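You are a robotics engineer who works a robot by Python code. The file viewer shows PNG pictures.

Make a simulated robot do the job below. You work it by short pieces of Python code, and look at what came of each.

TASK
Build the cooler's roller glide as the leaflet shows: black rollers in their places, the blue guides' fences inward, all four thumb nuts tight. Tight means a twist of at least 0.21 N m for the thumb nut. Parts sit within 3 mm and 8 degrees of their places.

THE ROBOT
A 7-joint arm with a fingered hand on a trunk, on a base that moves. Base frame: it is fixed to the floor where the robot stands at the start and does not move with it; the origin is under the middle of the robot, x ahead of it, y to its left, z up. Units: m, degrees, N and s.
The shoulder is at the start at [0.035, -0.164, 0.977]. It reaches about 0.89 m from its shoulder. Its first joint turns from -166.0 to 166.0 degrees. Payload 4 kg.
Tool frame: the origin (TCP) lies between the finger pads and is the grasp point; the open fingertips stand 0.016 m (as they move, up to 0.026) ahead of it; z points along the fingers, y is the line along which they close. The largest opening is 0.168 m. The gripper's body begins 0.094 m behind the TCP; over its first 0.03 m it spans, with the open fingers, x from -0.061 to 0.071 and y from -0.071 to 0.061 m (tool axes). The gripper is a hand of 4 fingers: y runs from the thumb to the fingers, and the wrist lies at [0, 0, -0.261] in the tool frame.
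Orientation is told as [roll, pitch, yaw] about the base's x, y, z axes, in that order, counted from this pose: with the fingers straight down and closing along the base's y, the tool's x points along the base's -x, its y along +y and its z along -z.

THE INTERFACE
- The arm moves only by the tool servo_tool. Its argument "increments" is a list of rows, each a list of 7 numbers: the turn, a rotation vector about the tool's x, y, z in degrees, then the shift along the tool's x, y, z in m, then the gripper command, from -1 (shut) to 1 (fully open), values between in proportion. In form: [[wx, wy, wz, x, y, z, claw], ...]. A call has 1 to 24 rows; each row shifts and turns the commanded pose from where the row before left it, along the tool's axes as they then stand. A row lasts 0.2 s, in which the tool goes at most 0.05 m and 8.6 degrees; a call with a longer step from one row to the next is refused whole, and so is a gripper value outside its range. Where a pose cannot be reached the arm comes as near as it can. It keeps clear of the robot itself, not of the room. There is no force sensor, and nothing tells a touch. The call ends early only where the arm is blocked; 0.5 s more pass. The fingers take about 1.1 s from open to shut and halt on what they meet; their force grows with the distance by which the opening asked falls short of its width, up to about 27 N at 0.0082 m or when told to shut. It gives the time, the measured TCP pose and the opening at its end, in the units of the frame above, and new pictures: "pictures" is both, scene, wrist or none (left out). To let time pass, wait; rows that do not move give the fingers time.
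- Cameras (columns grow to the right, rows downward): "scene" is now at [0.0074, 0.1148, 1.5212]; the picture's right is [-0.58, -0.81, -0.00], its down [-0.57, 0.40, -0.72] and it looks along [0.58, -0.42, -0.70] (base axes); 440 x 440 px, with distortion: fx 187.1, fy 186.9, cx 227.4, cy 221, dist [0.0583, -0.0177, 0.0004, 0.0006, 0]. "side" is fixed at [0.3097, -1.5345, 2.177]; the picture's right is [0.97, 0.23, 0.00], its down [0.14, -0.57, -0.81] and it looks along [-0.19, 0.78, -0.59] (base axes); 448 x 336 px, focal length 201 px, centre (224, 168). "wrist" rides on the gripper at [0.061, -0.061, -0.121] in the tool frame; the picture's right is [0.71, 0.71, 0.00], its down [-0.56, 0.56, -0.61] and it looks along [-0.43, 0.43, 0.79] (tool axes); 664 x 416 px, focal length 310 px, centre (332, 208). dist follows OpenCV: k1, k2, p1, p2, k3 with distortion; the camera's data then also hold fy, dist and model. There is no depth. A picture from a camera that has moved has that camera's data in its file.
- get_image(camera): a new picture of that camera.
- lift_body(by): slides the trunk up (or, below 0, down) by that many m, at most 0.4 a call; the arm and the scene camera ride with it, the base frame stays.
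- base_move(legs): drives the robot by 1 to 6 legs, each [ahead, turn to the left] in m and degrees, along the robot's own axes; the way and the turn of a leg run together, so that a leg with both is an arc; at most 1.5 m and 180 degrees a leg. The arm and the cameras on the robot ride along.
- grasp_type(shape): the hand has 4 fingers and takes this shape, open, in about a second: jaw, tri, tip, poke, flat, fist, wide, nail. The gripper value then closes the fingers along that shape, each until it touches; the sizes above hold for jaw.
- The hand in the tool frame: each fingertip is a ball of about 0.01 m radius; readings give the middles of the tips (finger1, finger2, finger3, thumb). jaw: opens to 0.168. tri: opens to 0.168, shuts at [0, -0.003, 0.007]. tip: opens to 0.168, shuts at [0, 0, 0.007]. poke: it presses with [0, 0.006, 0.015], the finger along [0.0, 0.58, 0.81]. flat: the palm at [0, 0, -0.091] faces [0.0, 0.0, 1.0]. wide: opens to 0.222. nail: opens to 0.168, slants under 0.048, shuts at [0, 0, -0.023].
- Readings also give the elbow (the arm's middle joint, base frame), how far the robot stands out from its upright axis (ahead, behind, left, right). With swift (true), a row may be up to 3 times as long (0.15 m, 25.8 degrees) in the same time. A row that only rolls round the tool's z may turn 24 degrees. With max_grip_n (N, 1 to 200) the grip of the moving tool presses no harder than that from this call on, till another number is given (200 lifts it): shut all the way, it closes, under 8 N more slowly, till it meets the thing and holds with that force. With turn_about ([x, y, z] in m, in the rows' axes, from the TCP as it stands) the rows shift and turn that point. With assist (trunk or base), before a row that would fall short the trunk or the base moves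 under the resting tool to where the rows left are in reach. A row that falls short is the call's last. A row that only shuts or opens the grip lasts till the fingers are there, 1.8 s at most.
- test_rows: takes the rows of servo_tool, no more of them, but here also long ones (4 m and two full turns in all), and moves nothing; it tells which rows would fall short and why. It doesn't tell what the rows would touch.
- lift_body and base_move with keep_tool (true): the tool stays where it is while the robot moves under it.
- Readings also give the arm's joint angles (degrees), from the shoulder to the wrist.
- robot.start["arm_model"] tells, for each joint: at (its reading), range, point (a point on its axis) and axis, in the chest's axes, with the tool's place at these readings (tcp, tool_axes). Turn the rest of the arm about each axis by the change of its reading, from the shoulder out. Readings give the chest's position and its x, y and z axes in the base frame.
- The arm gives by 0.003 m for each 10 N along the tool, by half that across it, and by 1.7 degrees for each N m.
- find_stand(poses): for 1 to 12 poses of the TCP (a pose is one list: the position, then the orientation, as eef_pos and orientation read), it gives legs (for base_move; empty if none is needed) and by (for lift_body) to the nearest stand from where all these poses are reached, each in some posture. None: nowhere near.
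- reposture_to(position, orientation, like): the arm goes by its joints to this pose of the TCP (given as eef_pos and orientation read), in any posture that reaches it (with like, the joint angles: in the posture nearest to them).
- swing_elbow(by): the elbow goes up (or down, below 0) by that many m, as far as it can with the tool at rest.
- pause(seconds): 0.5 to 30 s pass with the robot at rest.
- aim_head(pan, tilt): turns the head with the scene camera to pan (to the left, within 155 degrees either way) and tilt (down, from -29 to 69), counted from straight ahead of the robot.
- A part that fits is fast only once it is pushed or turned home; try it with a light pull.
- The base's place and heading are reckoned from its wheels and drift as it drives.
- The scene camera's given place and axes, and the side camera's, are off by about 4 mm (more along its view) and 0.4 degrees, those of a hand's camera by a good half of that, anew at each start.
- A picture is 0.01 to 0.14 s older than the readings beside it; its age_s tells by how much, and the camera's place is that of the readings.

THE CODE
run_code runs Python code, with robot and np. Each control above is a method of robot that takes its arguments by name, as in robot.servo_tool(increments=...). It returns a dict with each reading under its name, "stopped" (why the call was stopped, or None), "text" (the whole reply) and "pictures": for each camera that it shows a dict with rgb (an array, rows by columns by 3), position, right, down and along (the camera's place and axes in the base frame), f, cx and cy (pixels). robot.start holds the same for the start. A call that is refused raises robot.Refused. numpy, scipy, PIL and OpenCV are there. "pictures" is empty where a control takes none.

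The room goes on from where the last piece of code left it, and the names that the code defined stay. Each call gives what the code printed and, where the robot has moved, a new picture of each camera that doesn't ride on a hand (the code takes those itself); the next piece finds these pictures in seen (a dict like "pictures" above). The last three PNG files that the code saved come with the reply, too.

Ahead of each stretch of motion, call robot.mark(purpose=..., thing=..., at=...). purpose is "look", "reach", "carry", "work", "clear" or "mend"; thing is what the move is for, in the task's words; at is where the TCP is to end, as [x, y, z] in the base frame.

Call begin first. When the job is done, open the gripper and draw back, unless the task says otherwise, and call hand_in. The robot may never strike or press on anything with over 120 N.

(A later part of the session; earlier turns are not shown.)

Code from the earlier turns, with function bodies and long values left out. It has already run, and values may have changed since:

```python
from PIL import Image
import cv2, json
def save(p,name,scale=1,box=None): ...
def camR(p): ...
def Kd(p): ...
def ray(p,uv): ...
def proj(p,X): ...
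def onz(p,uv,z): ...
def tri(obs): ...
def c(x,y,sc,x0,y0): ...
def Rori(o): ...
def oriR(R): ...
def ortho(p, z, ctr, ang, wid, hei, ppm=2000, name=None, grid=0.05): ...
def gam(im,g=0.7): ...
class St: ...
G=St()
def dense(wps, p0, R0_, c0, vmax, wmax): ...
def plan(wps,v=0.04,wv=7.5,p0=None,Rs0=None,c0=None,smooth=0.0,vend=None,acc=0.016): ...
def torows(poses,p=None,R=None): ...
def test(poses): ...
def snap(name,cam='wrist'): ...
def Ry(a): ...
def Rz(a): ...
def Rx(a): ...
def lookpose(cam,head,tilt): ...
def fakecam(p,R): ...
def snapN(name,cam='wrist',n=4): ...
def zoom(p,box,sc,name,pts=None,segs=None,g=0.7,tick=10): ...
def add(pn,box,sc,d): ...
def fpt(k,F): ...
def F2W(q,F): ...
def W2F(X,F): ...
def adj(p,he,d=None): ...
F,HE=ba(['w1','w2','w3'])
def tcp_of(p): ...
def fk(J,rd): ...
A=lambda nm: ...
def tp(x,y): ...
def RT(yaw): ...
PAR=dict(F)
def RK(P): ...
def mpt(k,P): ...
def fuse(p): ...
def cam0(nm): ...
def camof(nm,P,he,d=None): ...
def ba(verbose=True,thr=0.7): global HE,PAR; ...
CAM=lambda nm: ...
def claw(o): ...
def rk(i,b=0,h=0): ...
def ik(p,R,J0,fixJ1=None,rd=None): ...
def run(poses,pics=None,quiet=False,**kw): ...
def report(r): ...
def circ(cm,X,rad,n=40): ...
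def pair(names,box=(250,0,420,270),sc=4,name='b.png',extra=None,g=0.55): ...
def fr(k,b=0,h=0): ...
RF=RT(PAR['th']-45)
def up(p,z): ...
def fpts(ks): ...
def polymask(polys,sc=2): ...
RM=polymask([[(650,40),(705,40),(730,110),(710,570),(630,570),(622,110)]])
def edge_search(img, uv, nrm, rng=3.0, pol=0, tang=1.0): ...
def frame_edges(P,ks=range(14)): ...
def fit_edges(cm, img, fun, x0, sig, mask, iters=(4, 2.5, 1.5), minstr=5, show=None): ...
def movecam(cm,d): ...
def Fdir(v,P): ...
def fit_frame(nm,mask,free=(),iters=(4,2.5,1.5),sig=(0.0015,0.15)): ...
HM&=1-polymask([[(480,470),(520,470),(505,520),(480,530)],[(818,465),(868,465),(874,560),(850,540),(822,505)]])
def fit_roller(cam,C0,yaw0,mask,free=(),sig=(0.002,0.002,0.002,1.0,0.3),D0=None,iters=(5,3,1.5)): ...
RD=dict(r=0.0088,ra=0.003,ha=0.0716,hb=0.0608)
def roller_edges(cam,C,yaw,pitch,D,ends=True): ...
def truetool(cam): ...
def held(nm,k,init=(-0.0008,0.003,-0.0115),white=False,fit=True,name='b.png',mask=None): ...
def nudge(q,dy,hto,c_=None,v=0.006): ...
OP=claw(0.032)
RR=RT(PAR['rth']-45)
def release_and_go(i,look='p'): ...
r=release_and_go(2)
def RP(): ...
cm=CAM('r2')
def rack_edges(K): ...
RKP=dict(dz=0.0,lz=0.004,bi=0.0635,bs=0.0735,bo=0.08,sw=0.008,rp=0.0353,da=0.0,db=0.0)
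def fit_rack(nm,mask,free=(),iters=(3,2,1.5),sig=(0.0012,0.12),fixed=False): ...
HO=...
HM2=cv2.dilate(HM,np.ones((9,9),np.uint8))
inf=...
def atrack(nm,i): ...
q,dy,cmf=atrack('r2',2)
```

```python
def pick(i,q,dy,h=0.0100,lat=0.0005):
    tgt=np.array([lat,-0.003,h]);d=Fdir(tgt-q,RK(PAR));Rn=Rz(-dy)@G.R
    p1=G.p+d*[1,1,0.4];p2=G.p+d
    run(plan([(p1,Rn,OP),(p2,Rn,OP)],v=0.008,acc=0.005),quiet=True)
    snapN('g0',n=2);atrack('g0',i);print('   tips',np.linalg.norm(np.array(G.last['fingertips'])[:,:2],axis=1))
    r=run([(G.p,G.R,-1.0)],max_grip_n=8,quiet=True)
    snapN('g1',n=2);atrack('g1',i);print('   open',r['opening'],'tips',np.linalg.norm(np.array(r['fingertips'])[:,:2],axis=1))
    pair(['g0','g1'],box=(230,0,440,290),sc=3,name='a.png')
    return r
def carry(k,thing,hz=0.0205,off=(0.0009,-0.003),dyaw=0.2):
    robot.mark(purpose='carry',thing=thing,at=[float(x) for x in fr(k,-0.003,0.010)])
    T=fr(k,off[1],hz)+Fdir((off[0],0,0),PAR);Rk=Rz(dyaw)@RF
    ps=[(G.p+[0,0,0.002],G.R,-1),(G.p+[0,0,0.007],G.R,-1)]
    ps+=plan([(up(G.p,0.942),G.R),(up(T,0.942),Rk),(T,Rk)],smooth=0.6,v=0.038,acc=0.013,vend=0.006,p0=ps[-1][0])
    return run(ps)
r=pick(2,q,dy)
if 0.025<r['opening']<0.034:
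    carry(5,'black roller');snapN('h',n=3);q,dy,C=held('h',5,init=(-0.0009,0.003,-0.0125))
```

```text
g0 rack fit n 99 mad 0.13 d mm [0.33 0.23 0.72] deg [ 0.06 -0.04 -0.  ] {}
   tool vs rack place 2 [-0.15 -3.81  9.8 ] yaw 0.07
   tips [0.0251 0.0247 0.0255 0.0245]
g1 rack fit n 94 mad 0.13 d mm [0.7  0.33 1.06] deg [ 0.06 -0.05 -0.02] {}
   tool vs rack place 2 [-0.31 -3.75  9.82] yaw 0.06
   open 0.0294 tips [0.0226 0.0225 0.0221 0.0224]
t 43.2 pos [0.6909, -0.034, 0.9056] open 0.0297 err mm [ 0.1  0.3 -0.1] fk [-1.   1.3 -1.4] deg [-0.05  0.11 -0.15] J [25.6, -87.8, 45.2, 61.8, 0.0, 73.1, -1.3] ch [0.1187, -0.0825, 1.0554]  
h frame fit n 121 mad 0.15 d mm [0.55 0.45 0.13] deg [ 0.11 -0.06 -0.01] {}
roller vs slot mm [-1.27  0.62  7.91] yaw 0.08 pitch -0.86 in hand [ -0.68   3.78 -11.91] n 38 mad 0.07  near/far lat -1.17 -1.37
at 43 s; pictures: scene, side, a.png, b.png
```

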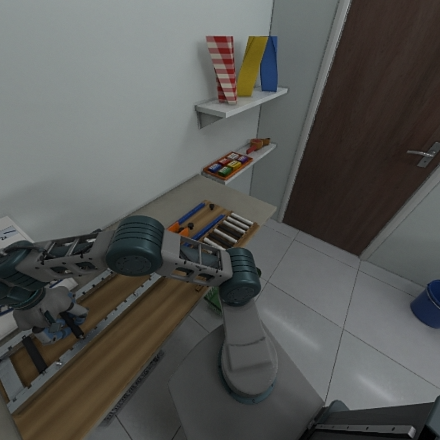

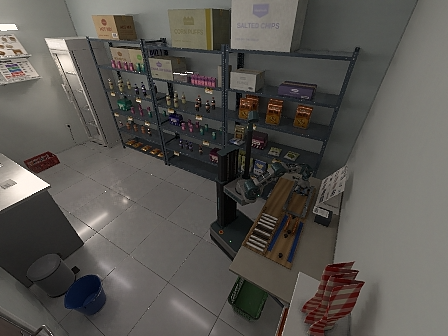

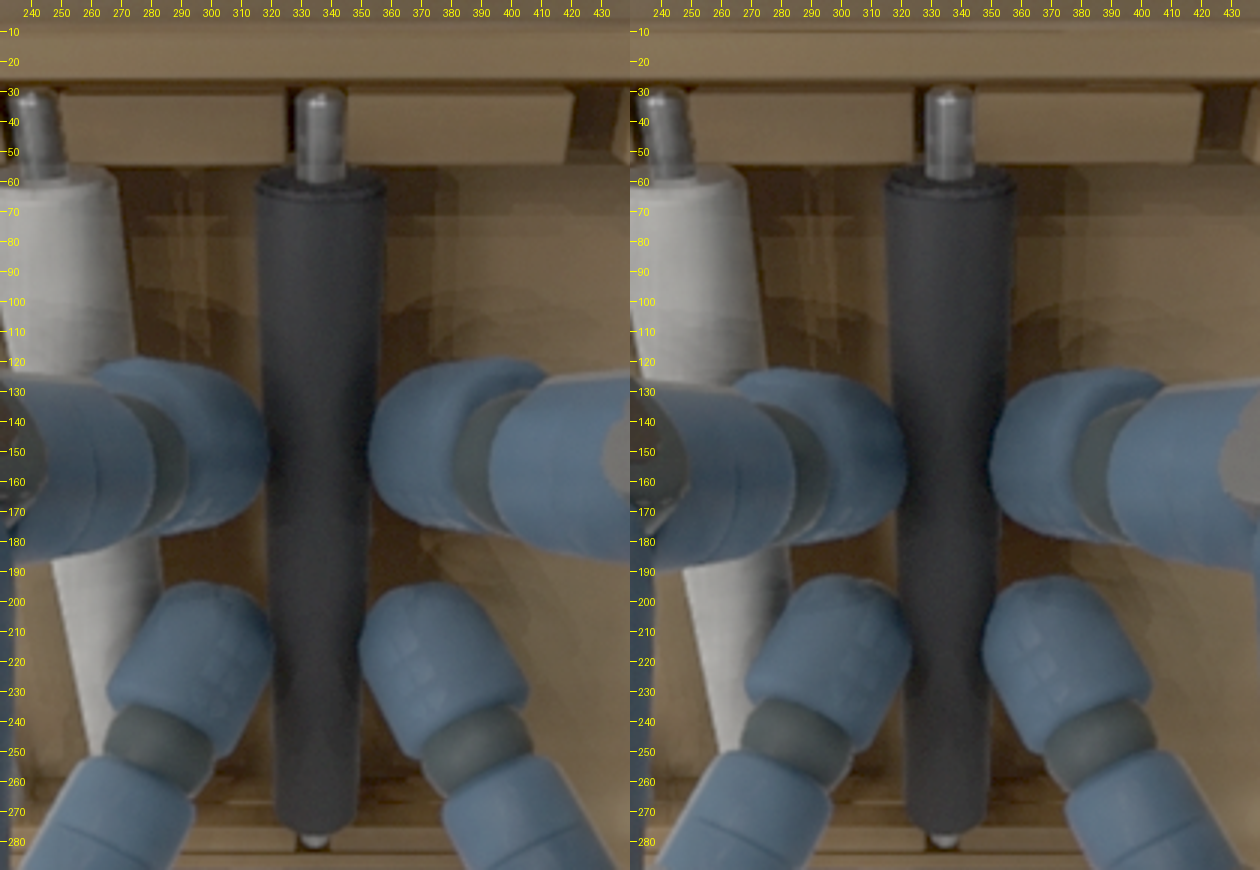

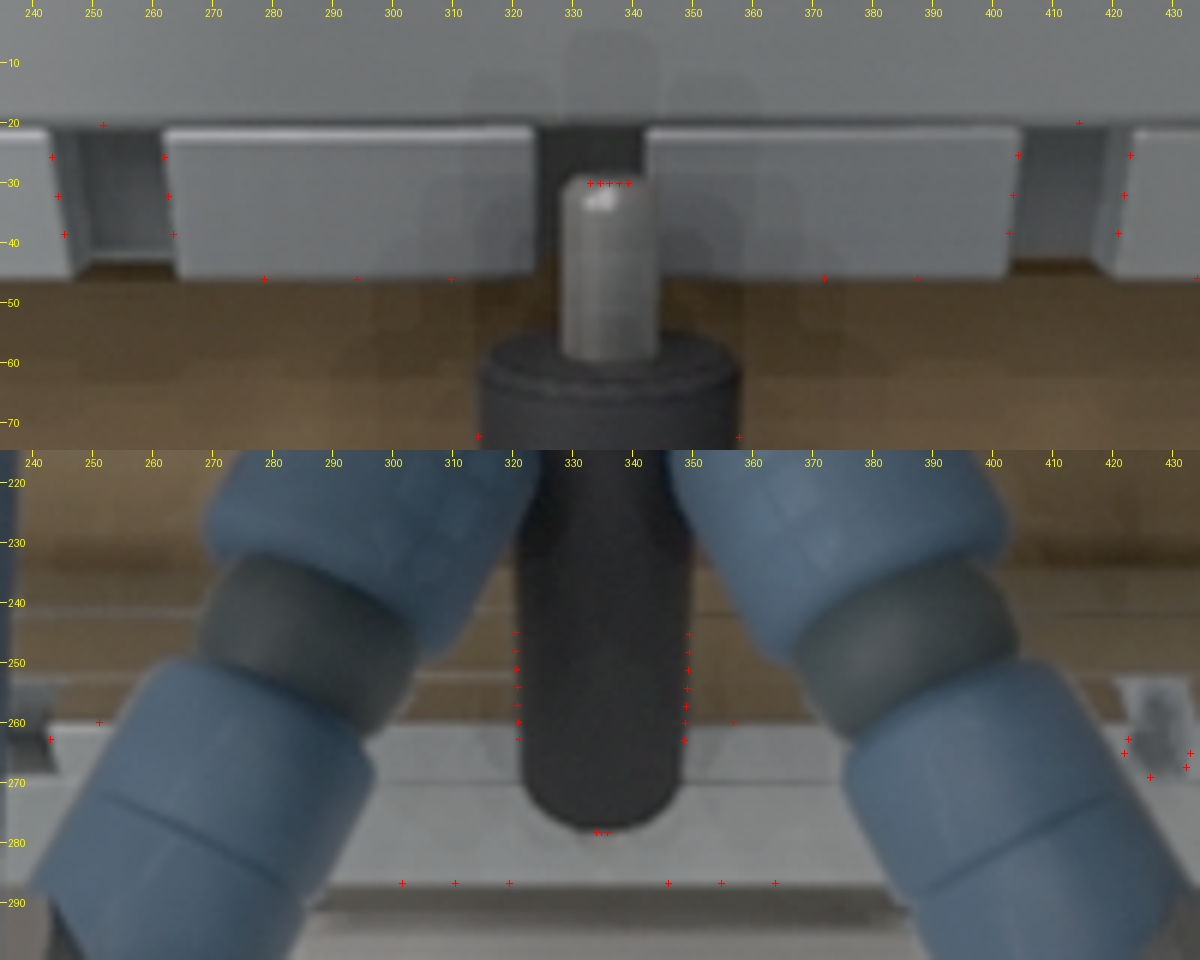

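```python
def roller_edges(cam,C,yaw,pitch,D,ends=True):
    ax=np.array([np.cos(yaw)*np.cos(pitch),np.sin(yaw)*np.cos(pitch),np.sin(pitch)]);lat=np.array([np.sin(yaw),-np.cos(yaw),0]);upv=np.cross(lat,ax)
    X=[];N=[];T=[]
    def sil(s_,rad):
        A=C+s_*ax;v=cam['position']-A;v-=ax*(v@ax);dist=np.linalg.norm(v);v/=dist;n=np.cross(ax,v);q=rad/dist
        for sg in(-1,1): m=v*q+sg*n*np.sqrt(1-q*q);X.append(A+rad*m);N.append(m);T.append(ax)
    for s_ in np.r_[np.linspace(-0.057,-0.027,9),np.linspace(0.042,0.058,7)]: sil(s_,D['r'])
    for l in (-0.0015,-0.0008,0,0.0008,0.0015):
        X.append(C-D['ha']*ax-0.002*upv+l*lat);N.append(-ax);T.append(lat)
    rr=D['r']-0.0007
    for q in (-0.8,-0.65,-0.5,-0.25,0,0.25,0.5,0.65,0.8):
        X.append(C+D['hb']*ax+rr*(np.sin(q)*lat+np.cos(q)*upv));N.append(ax);T.append(np.cos(q)*lat-np.sin(q)*upv)
    return np.array(X),(np.array(N),np.array(T))
def held(nm,k,init=(-0.0007,0.0035,-0.0105),white=False,name='b.png',mask=None):
    cmf,inf=fit_frame(nm,HM|RM if mask is None else mask)
    t,R=truetool(cmf);yaw=oriR(R)[2]+45
    D0=dict(RD);D0['r']=0.0091 if white else 0.0088
    C,yw,pi,i2=fit_roller(cmf,t+Fdir(init,PAR),yaw,None,sig=(0.002,0.0006,0.002,1,0.03),D0=D0,iters=(3,2,1.2))
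    q=W2F(C,PAR)-[(k-6.5)*PAR['pitch'],0,0];dy=yw-PAR['th']
    inh=W2F(C,PAR)-W2F(t,PAR)
    print('   roller vs slot mm',(q*1000).round(2),'yaw',round(dy,2),'pitch',round(pi,2),'in hand',(inh*1000).round(2),'n',i2['n'],'mad',round(i2['mad'],2),' near/far lat',round((q[0]+0.069*np.radians(dy))*1000,2),round((q[0]-0.069*np.radians(dy))*1000,2))
    a=zoom(cmf,(235,0,435,75),5,None,pts=np.r_[inf['X'],i2['X']],g=0.6);b=zoom(cmf,(235,225,435,300),5,None,pts=np.r_[inf['X'],i2['X']],g=0.6)
    Image.fromarray(np.concatenate([np.array(a),np.array(b)],0)).save(name)
    G.inh=inh;return q,dy,C
q,dy,C=held('h',5)
def lower(q,dy,hto=-0.0028):
    d=Fdir((-q[0],-q[1],0),PAR);Rn=Rz(-dy)@G.R;dz=hto-q[2];p1=G.p+d
    n=max(3,int(np.ceil(abs(dz)/0.003)))
    return run([(p1+[0,0,dz*f],Rn,G.c) for f in np.r_[0.12,np.linspace(0.12,1,n+1)[1:]]])
lower(q,dy);snapN('hs',n=3);q,dy,C=held('hs',5,init=G.inh,name='c.png')
```

```text
h frame fit n 121 mad 0.15 d mm [0.55 0.45 0.13] deg [ 0.11 -0.06 -0.01] {}
   roller vs slot mm [-1.25  0.65  9.68] yaw 0.08 pitch 0.01 in hand [ -0.66   3.81 -10.14] n 42 mad 0.15  near/far lat -1.16 -1.34
t 44.9 pos [0.6898, -0.0341, 0.8927] open 0.0296 err mm [-0.   1.2 -0.5] fk [-1.1  0.3 -0.9] deg [ 0.01  0.03 -0.06] J [26.5, -88.5, 45.9, 63.0, -0.1, 71.1, -1.4] ch [0.1187, -0.0824, 1.0554]  
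hs frame fit n 101 mad 0.15 d mm [0.66 0.08 0.34] deg [ 0.11 -0.08  0.04] {}
   roller vs slot mm [ 0.55  0.78 -3.02] yaw 0.04 pitch 0.0 in hand [ -0.73   4.4  -10.49] n 44 mad 0.13  near/far lat 0.6 0.5
at 45 s; pictures: scene, side, b.png, c.png
```

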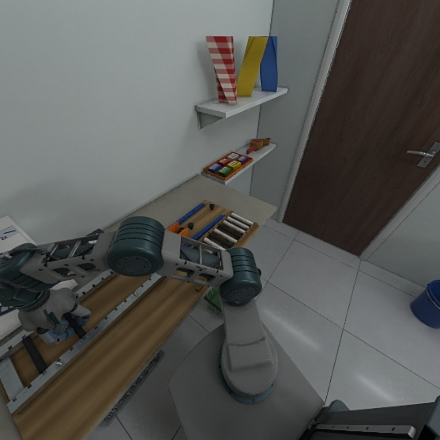

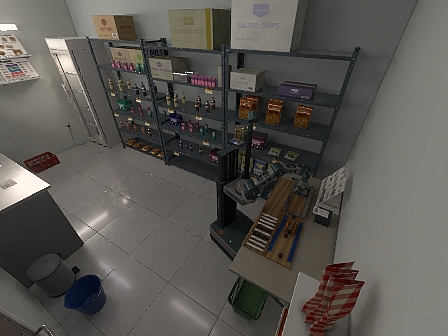

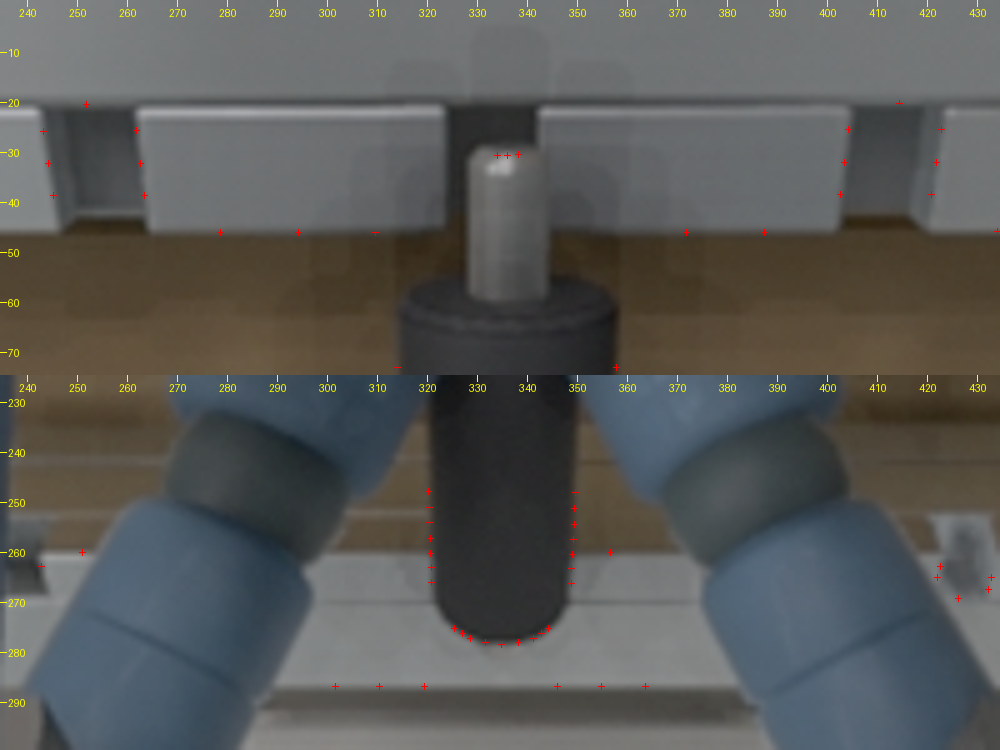

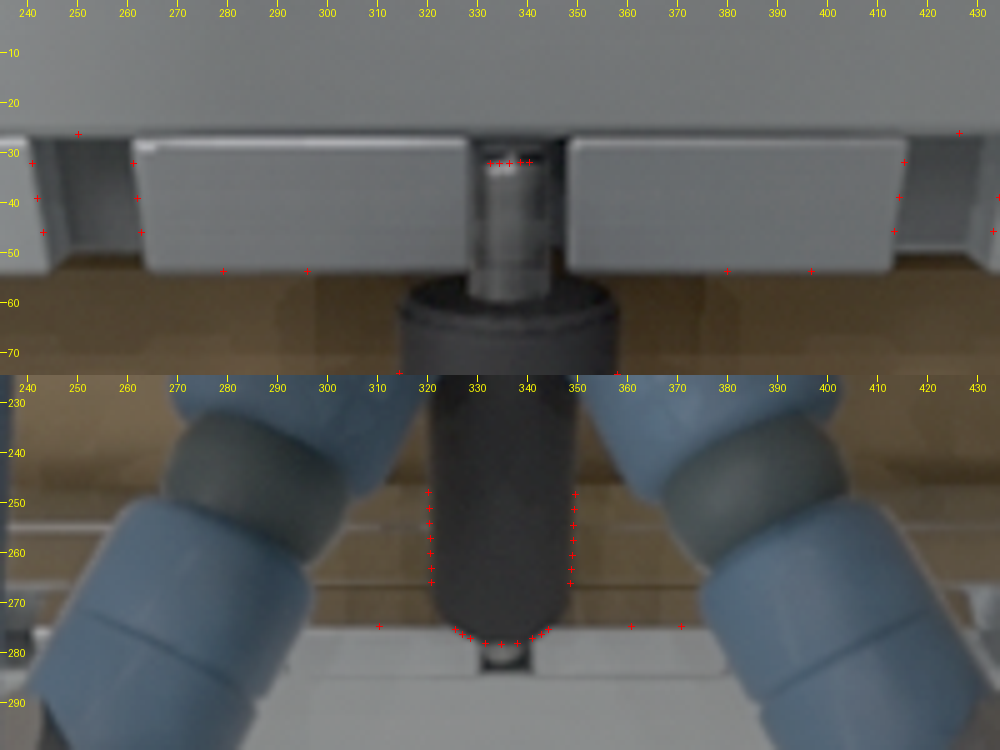

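```python
def fetch(i,k,white,h=0.0100,off=(0.0015,-0.0032),dyaw=0.1):
    release_and_go(i);snapN('r',n=3);q,dy,_=atrack('r',i)
    assert np.abs(q[:2]-[0,-0.003]).max()<0.004 and abs(q[2]-0.03)<0.004 and abs(dy)<1
    r=pick(i,q,dy,h=h,lat=0.0007)
    assert 0.025<r['opening']<0.034
    carry(k,'white roller' if white else 'black roller',off=off,dyaw=dyaw);snapN('h',n=3)
    return held('h',k,white=white)
q,dy,C=fetch(7,8,False)
```

```text
t 49.8 pos [0.3907, -0.5002, 0.901] open 0.0313 err mm [-1.9 -0.2 -0.1] fk [-2.2 -0.3  0.2] deg [0.06 0.08 0.06] J [87.3, -84.0, 22.6, 99.9, 0.0, 57.6, -66.8] ch [0.1188, -0.0822, 1.0574]  
r rack fit n 135 mad 0.11 d mm [ 0.59  0.12 -0.2 ] deg [ 0.06 -0.06  0.04] {}
   tool vs rack place 7 [ 0.22 -4.32 30.02] yaw 0.14
g0 rack fit n 127 mad 0.16 d mm [0.21 0.39 0.07] deg [ 0.12 -0.03 -0.  ] {}
   tool vs rack place 7 [ 0.1  -2.98 10.17] yaw 0.01
   tips [0.0253 0.0249 0.0246 0.0245]
g1 rack fit n 128 mad 0.15 d mm [0.22 0.6  0.23] deg [0.09 0.01 0.01] {}
   tool vs rack place 7 [-0.61 -2.95 10.25] yaw 0.1
   open 0.0273 tips [0.0229 0.0217 0.023  0.0229]
t 56.6 pos [0.6632, -0.126, 0.9066] open 0.0274 err mm [-0.2  1.   0.9] fk [-1.9  1.6 -0. ] deg [-0.    0.12 -0.06] J [39.4, -92.7, 39.3, 72.3, -0.1, 68.5, -10.1] ch [0.1185, -0.0819, 1.0584]  
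h frame fit n 115 mad 0.15 d mm [ 0.57 -0.21 -0.74] deg [ 0.05 -0.1   0.01] {}
   roller vs slot mm [-0.09 -0.91  9.27] yaw -0.04 pitch 0.01 in hand [ -0.37   3.01 -10.88] n 44 mad 0.18  near/far lat -0.14 -0.04
at 57 s; pictures: scene, side, a.png, b.png
```

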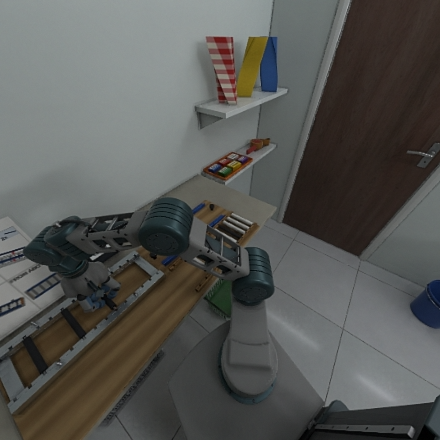

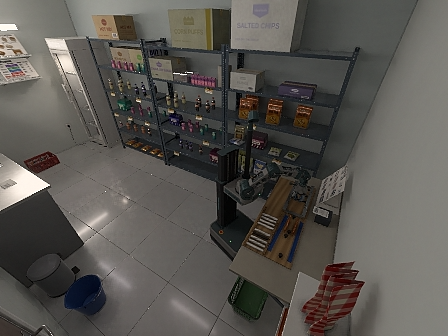

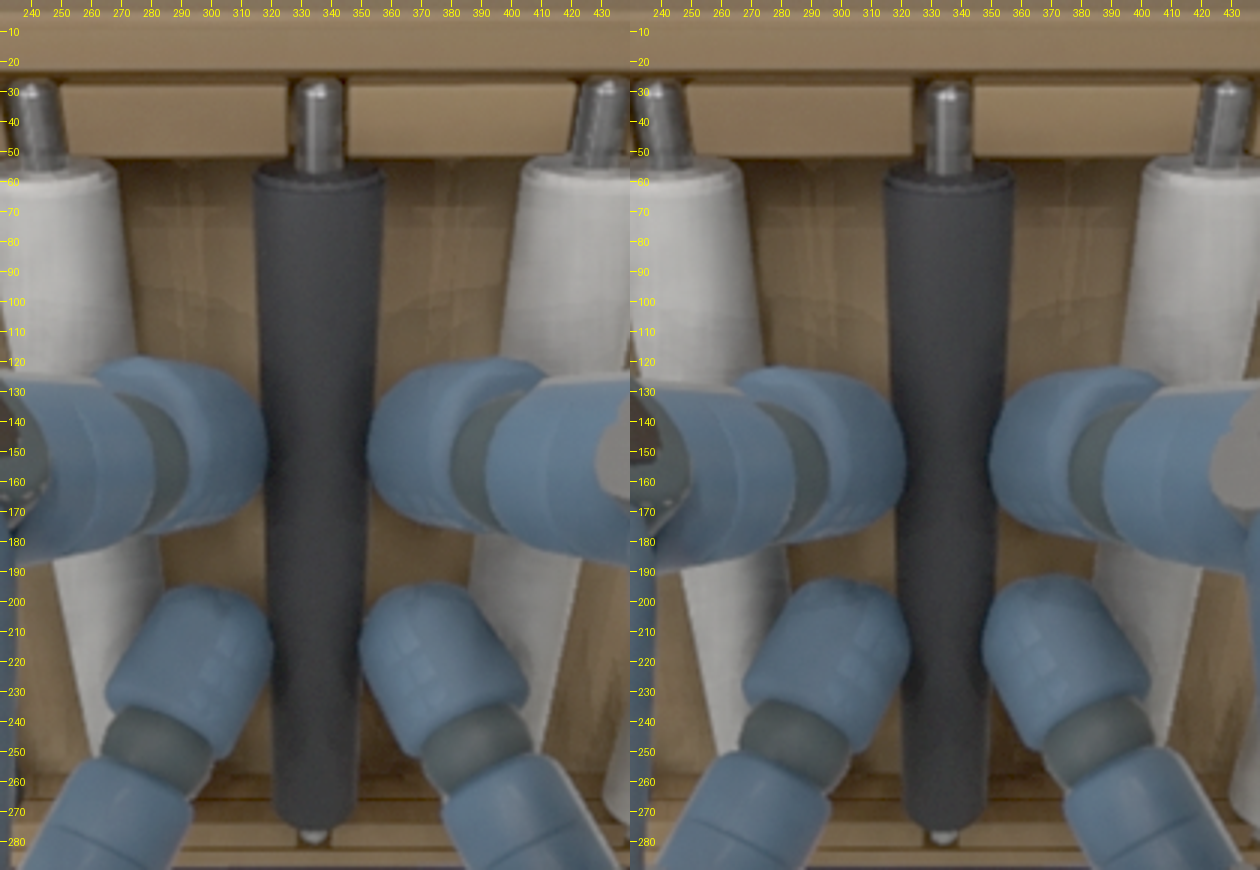

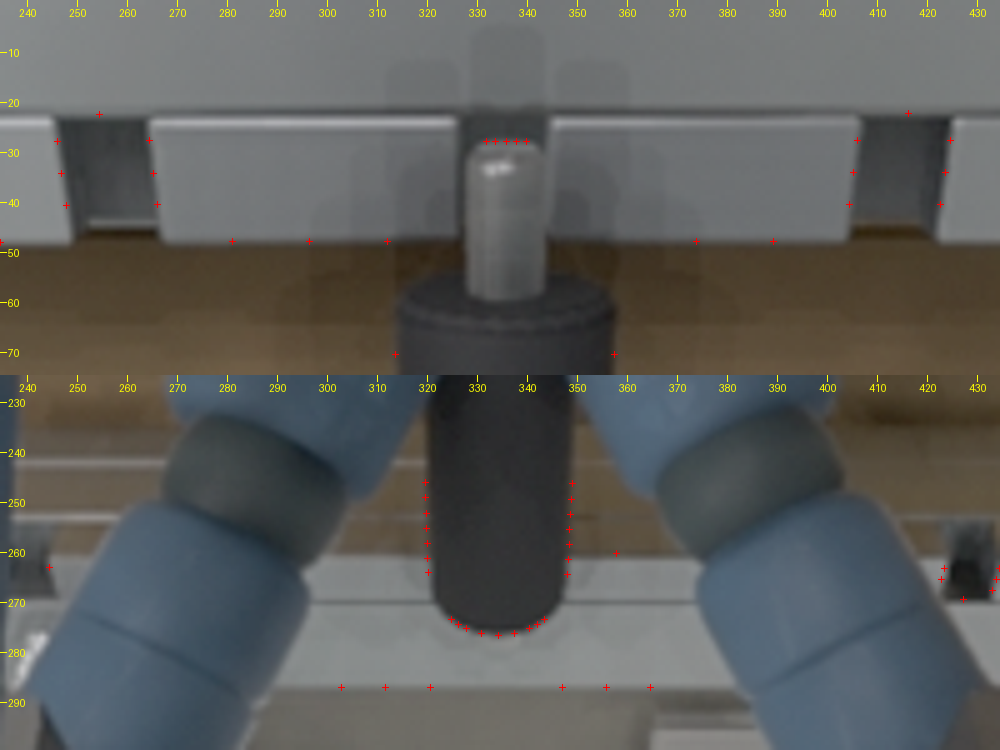

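```python
def seat(q,dy,k,white,hto=-0.0028):
    inh0=G.inh.copy();q=q.copy();q[0]+=0.0002
    lower(q,dy,hto);snapN('hs',n=3);q,dy,C=held('hs',k,init=G.inh,white=white,name='c.png')
    ok=q[2]<hto+0.0015 and abs(G.inh[2]-inh0[2])<0.0012 and abs(q[0])<0.0013
    print('   seated',ok);return ok
if seat(q,dy,8,False): q,dy,C=fetch(9,11,False)
```

```text
t 58.4 pos [0.6639, -0.1253, 0.8939] open 0.0273 err mm [-0.4  1.8  0.3] fk [-1.8  1.1  0.1] deg [-0.04  0.1  -0.08] J [39.5, -92.7, 40.4, 72.9, 0.0, 66.8, -10.3] ch [0.1183, -0.0818, 1.0584]  
hs frame fit n 99 mad 0.12 d mm [ 0.67 -0.22 -0.44] deg [ 0.09 -0.07  0.06] {}
   roller vs slot mm [-0.23  0.01 -2.11] yaw 0.06 pitch 0.01 in hand [ -0.41   2.76 -10.33] n 44 mad 0.24  near/far lat -0.16 -0.3
   seated True
t 63.4 pos [0.3721, -0.5685, 0.8996] open 0.0306 err mm [-0.5 -0.6 -1.5] fk [-0.1  0.3 -2.1] deg [0.08 0.07 0.16] J [85.7, -73.6, 28.0, 91.4, 0.0, 60.7, -75.7] ch [0.1193, -0.0827, 1.0545]  
r rack fit n 118 mad 0.13 d mm [0.15 0.51 0.98] deg [ 0.06 -0.06 -0.02] {}
   tool vs rack place 9 [-0.43 -3.29 29.39] yaw 0.1
g0 rack fit n 114 mad 0.12 d mm [0.37 0.46 0.06] deg [ 0.13 -0.01  0.01] {}
   tool vs rack place 9 [ 0.5  -3.67 11.15] yaw 0.08
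   tips [0.025  0.0251 0.0256 0.0249]
g1 rack fit n 114 mad 0.13 d mm [0.29 0.45 0.21] deg [ 0.14  0.   -0.03] {}
   tool vs rack place 9 [ 0.81 -3.82 11.37] yaw 0.08
   open 0.0236 tips [0.0222 0.0223 0.0224 0.0219]
Traceback (most recent call last):
  File "code41", line 7, in <module>
    if seat(q,dy,8,False): q,dy,C=fetch(9,11,False)
                                  ~~~~~^^^^^^^^^^^^
  File "code40", line 6, in fetch
    assert 0.025<r['opening']<0.034
           ^^^^^^^^^^^^^^^^^^^^^^^^
AssertionError
at 65 s; pictures: scene, side, c.png, a.png
```

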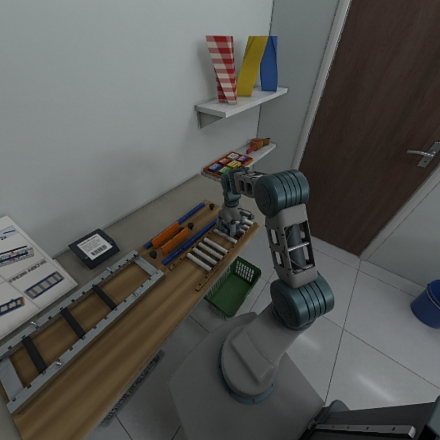

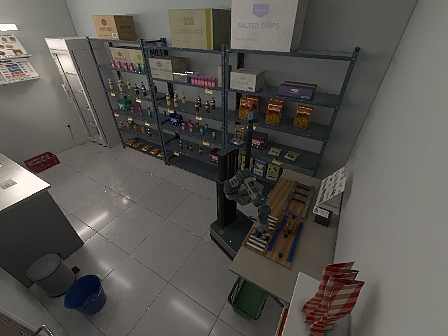

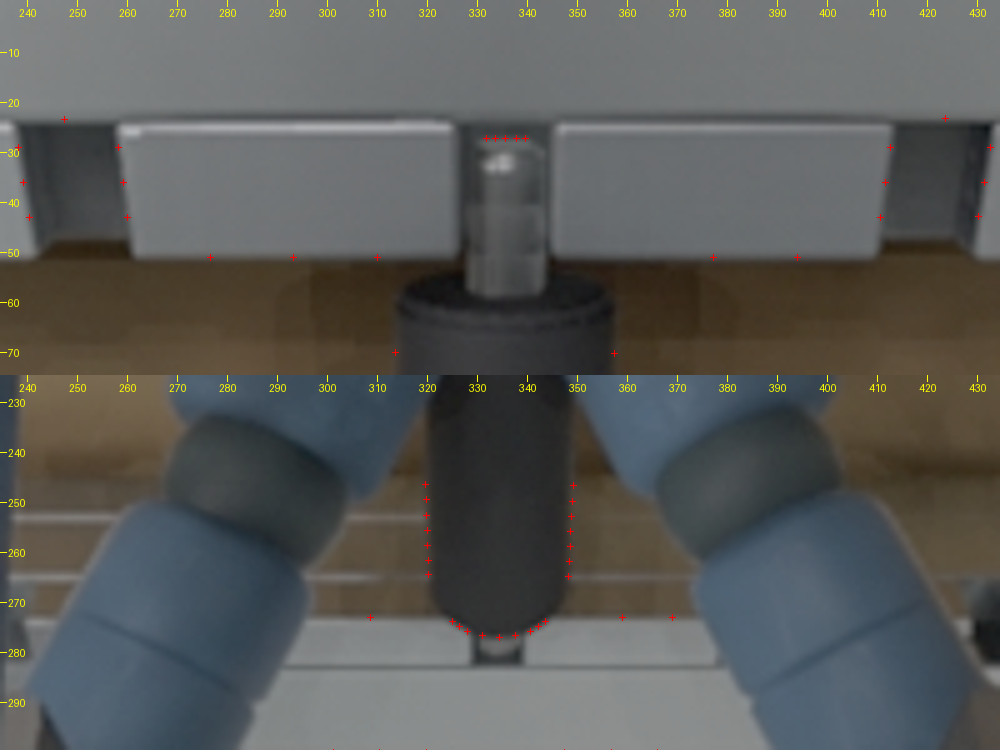

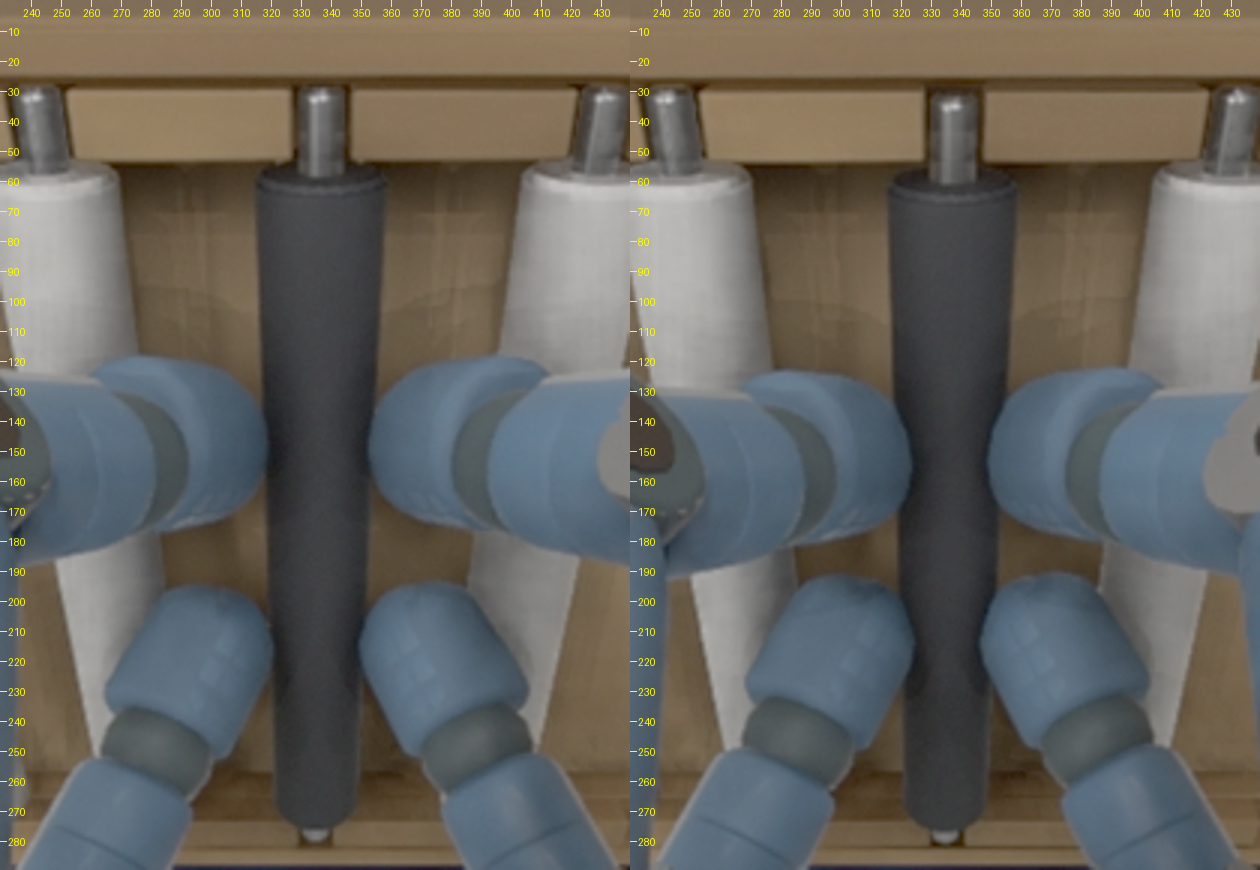

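```python
def fetch(i,k,white,h=0.0098,off=(0.0015,-0.0032),dyaw=0.1):
    release_and_go(i);snapN('r',n=3);q,dy,_=atrack('r',i)
    assert np.abs(q[:2]-[0,-0.003]).max()<0.004 and abs(q[2]-0.03)<0.004 and abs(dy)<1
    r=pick(i,q,dy,h=h,lat=0.0007)
    assert 0.021<np.linalg.norm(np.array(r['fingertips'])[:,:2],axis=1).mean()<0.025
    carry(k,'white roller' if white else 'black roller',off=off,dyaw=dyaw);snapN('h',n=3)
    return held('h',k,white=white)
carry(11,'black roller',hz=0.0215,off=(0.0015,-0.0035),dyaw=0.1);snapN('h',n=3);q,dy,C=held('h',11,init=(-0.0007,0.004,-0.0115))
```

```text
t 70.0 pos [0.6353, -0.2192, 0.9058] open 0.0245 err mm [-0.8 -0.2 -0.9] fk [-0.8  0.3 -0.9] deg [-0.02  0.11 -0.05] J [48.9, -91.7, 34.2, 80.0, 0.0, 65.9, -20.7] ch [0.1194, -0.0826, 1.0546]  
h frame fit n 86 mad 0.14 d mm [0.25 0.23 0.03] deg [ 0.14 -0.04  0.07] {}
   roller vs slot mm [0.25 1.15 7.17] yaw -0.37 pitch -0.01 in hand [ -0.62   5.31 -13.73] n 44 mad 0.21  near/far lat -0.2 0.69
at 70 s; pictures: scene, side, b.png
```

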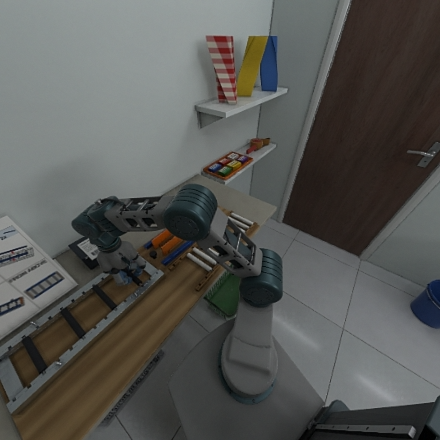

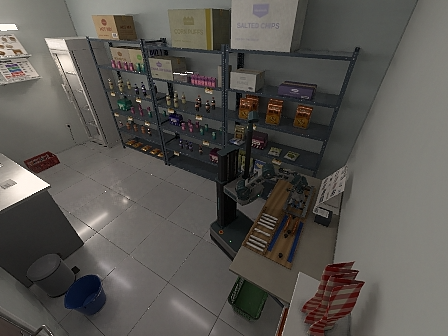

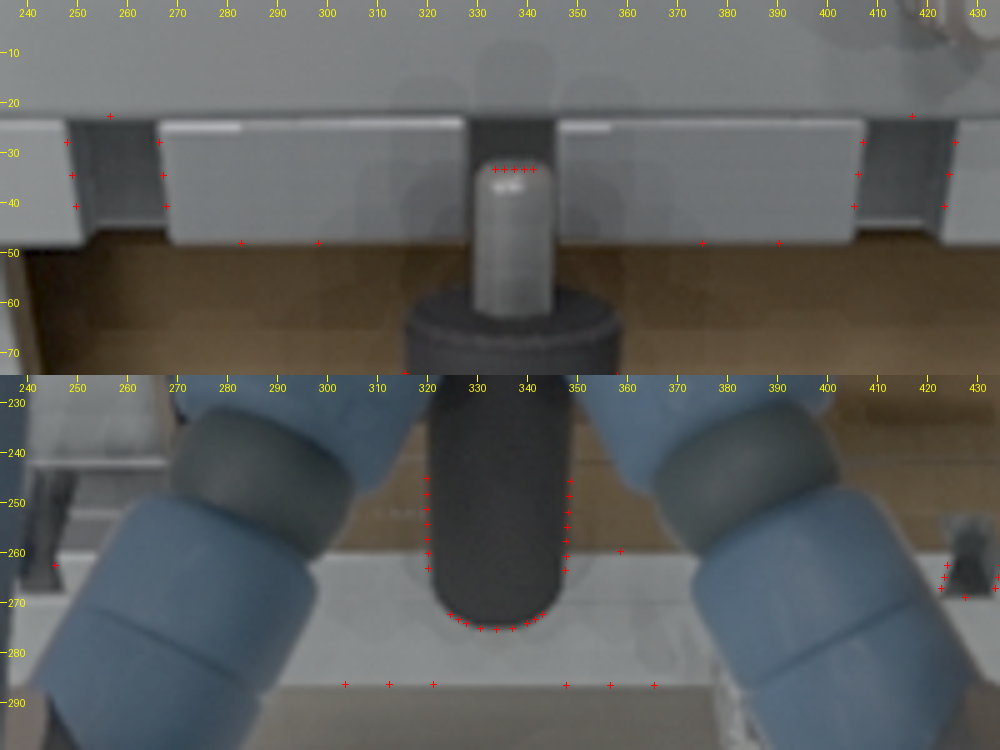

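```python
q=q+[0,-0.0007,0.0007];G.inh=G.inh+[0,-0.0007,0.0007]
OP=claw(0.031)
if seat(q,dy,11,False): q,dy,C=fetch(3,1,True)
```

```text
t 71.6 pos [0.6344, -0.2168, 0.895] open 0.0246 err mm [-1.4  1.7 -1. ] fk [-1.  -0.2 -0.1] deg [-0.01  0.01  0.09] J [49.2, -92.0, 34.9, 80.9, 0.0, 64.2, -21.2] ch [0.1194, -0.0826, 1.0546]  
hs frame fit n 72 mad 0.11 d mm [ 0.21 -0.35  0.21] deg [0.08 0.07 0.1 ] {}
   roller vs slot mm [ 0.39  0.7  -2.81] yaw 0.13 pitch -0.01 in hand [ -0.65   5.42 -13.67] n 42 mad 0.22  near/far lat 0.54 0.23
   seated True
t 75.5 pos [0.4316, -0.3641, 0.9016] open 0.032 err mm [-0.9  0.   0.5] fk [-1.1  0.2 -0.2] deg [-0.    0.    0.27] J [80.1, -98.7, 13.0, 113.3, 0.0, 53.7, -45.1] ch [0.1194, -0.0826, 1.0549]  
r rack fit n 118 mad 0.17 d mm [0.1  0.26 0.5 ] deg [ 0.03 -0.08  0.01] {}
   tool vs rack place 3 [ 0.08 -4.03 30.9 ] yaw 0.21
g0 rack fit n 107 mad 0.13 d mm [ 0.24 -0.28  0.76] deg [ 0.09 -0.02  0.01] {}
   tool vs rack place 3 [ 0.47 -3.27  9.38] yaw -0.32
   tips [0.0248 0.0244 0.0253 0.0255]
g1 rack fit n 107 mad 0.15 d mm [ 0.3  -0.3   0.85] deg [ 0.09 -0.06  0.04] {}
   tool vs rack place 3 [ 0.39 -3.18  9.59] yaw -0.28
   open 0.0278 tips [0.0219 0.0216 0.0229 0.0229]
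t 82.5 pos [0.7248, 0.089, 0.9062] open 0.0296 err mm [-1.7  0.9  0.5] fk [-0.3  0.2 -0.2] deg [-0.05 -0.14 -0.04] J [2.9, -73.6, 54.8, 44.7, 0.7, 80.4, 6.5] ch [0.1203, -0.0822, 1.0564]  
h frame fit n 83 mad 0.08 d mm [-0.51  0.31  0.15] deg [0.06 0.03 0.02] {}
   roller vs slot mm [ 0.53 -1.31 11.42] yaw 0.04 pitch 0.01 in hand [-0.48  3.34 -9.31] n 46 mad 0.23  near/far lat 0.58 0.49
at 83 s; pictures: scene, side, c.png, a.png, b.png
```

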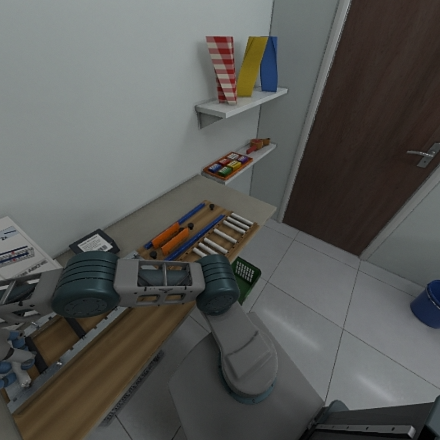

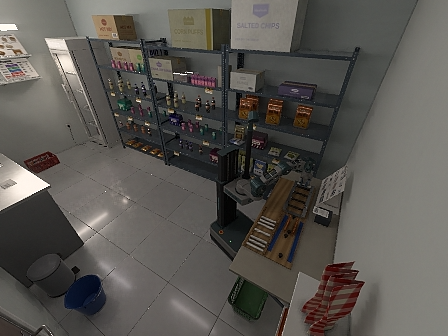

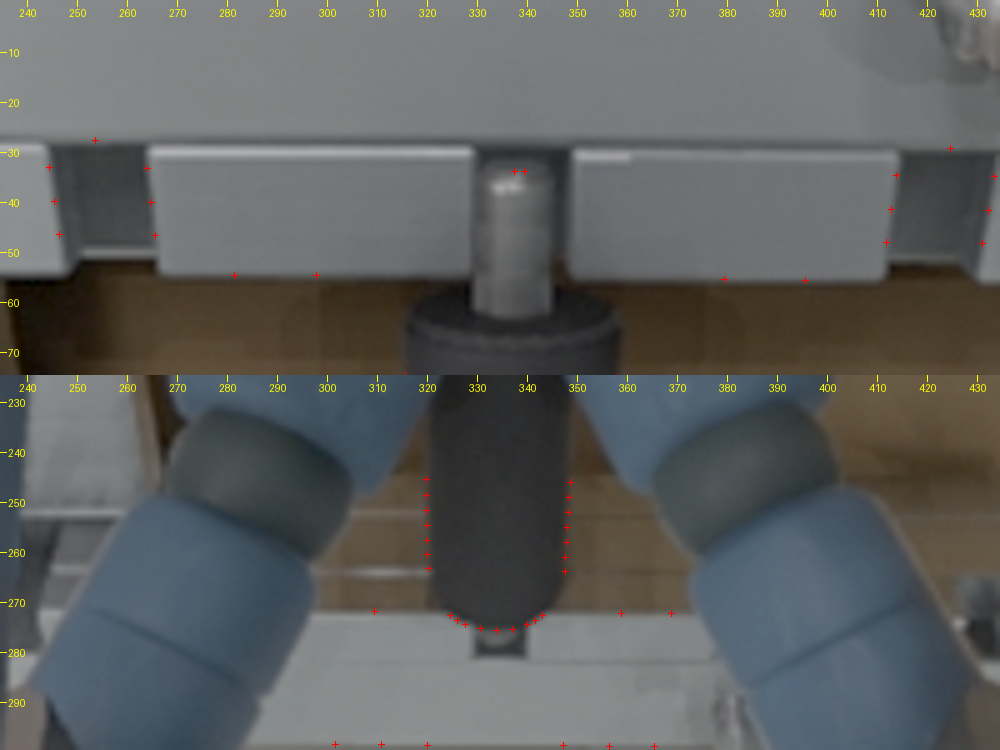

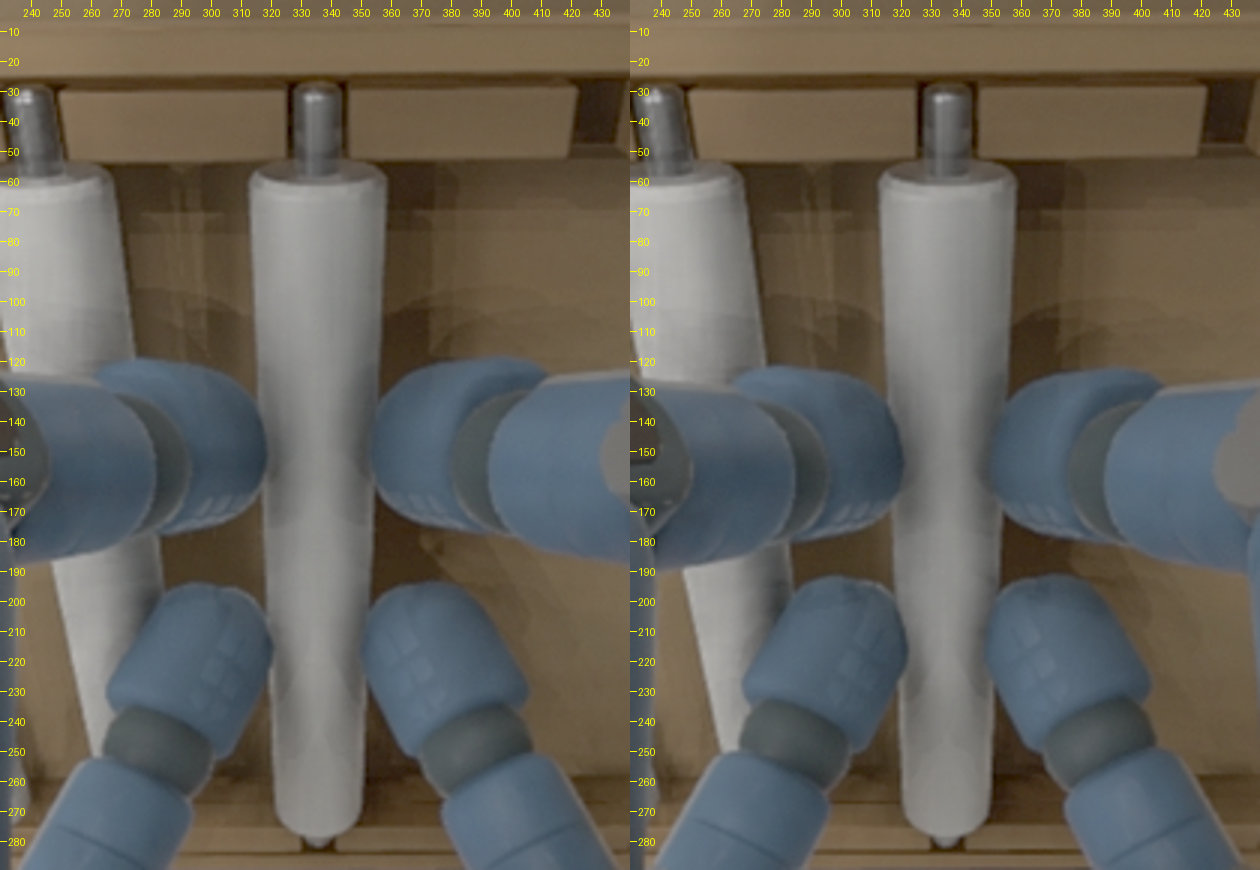

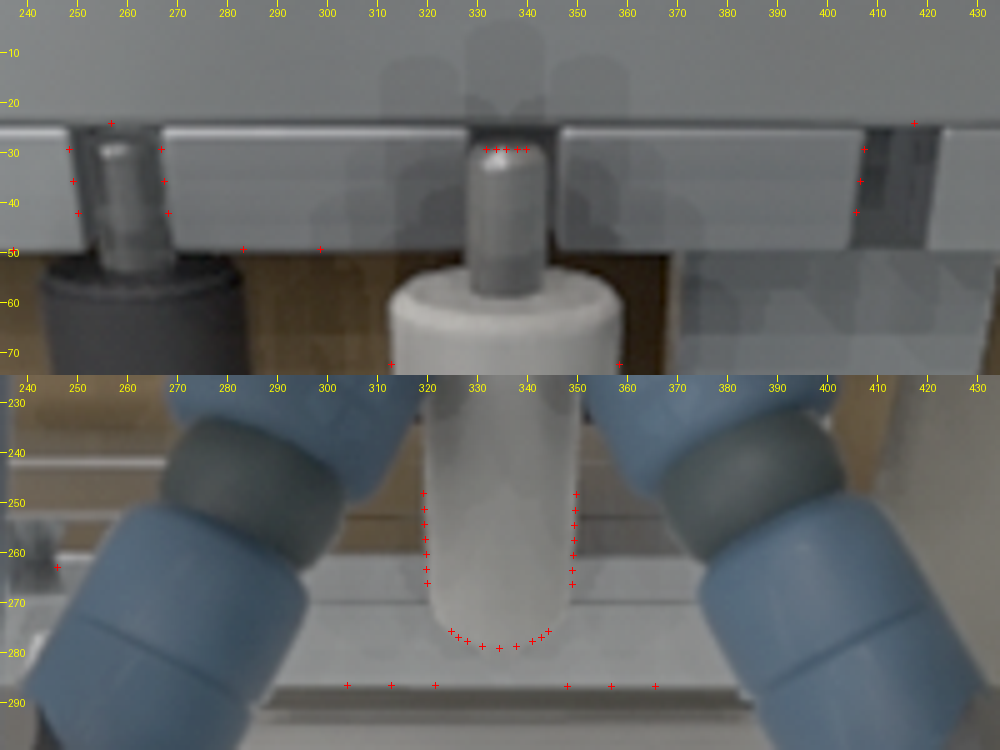

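```python
_re=roller_edges
def roller_edges(cam,C,yaw,pitch,D,ends=True):
    X,(N,T)=_re(cam,C,yaw,pitch,D)
    ax=np.array([np.cos(yaw)*np.cos(pitch),np.sin(yaw)*np.cos(pitch),np.sin(pitch)]);lat=np.array([np.sin(yaw),-np.cos(yaw),0]);upv=np.cross(lat,ax)
    for j,(l,o) in enumerate(((-0.002,0.0003),(-0.0016,0.00015),(-0.0012,0.0001),(0.0017,0.0002),(0.002,0.0003))):
        X[32+j]=C-(D['ha']-o)*ax-0.002*upv+l*lat
    return X,(N,T)
q,dy,C=held('h',1,white=True,init=(-0.0005,0.003,-0.0095))
print(seat(q,dy,1,True,hto=-0.0015))
```

```text
h frame fit n 83 mad 0.08 d mm [-0.51  0.31  0.15] deg [0.06 0.03 0.02] {}
   roller vs slot mm [ 0.54 -1.55 11.6 ] yaw 0.03 pitch 0.01 in hand [-0.48  3.1  -9.13] n 44 mad 0.23  near/far lat 0.58 0.5
t 84.2 pos [0.7256, 0.0902, 0.8934] open 0.0278 err mm [-2.6  1.9  0.8] fk [-1.5  1.8 -0.3] deg [-0.03 -0.12  0.1 ] J [3.0, -73.8, 55.9, 45.3, 0.5, 78.7, 6.7] ch [0.1203, -0.0822, 1.0564]  
hs frame fit n 70 mad 0.12 d mm [-0.08  0.06 -0.25] deg [ 0.1  -0.07 -0.05] {}
   roller vs slot mm [-0.72 -1.52 -0.88] yaw -0.16 pitch 0.0 in hand [-0.44  2.29 -8.43] n 43 mad 0.24  near/far lat -0.92 -0.53
   seated True
True
at 84 s; pictures: scene, side, b.png, c.png
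```

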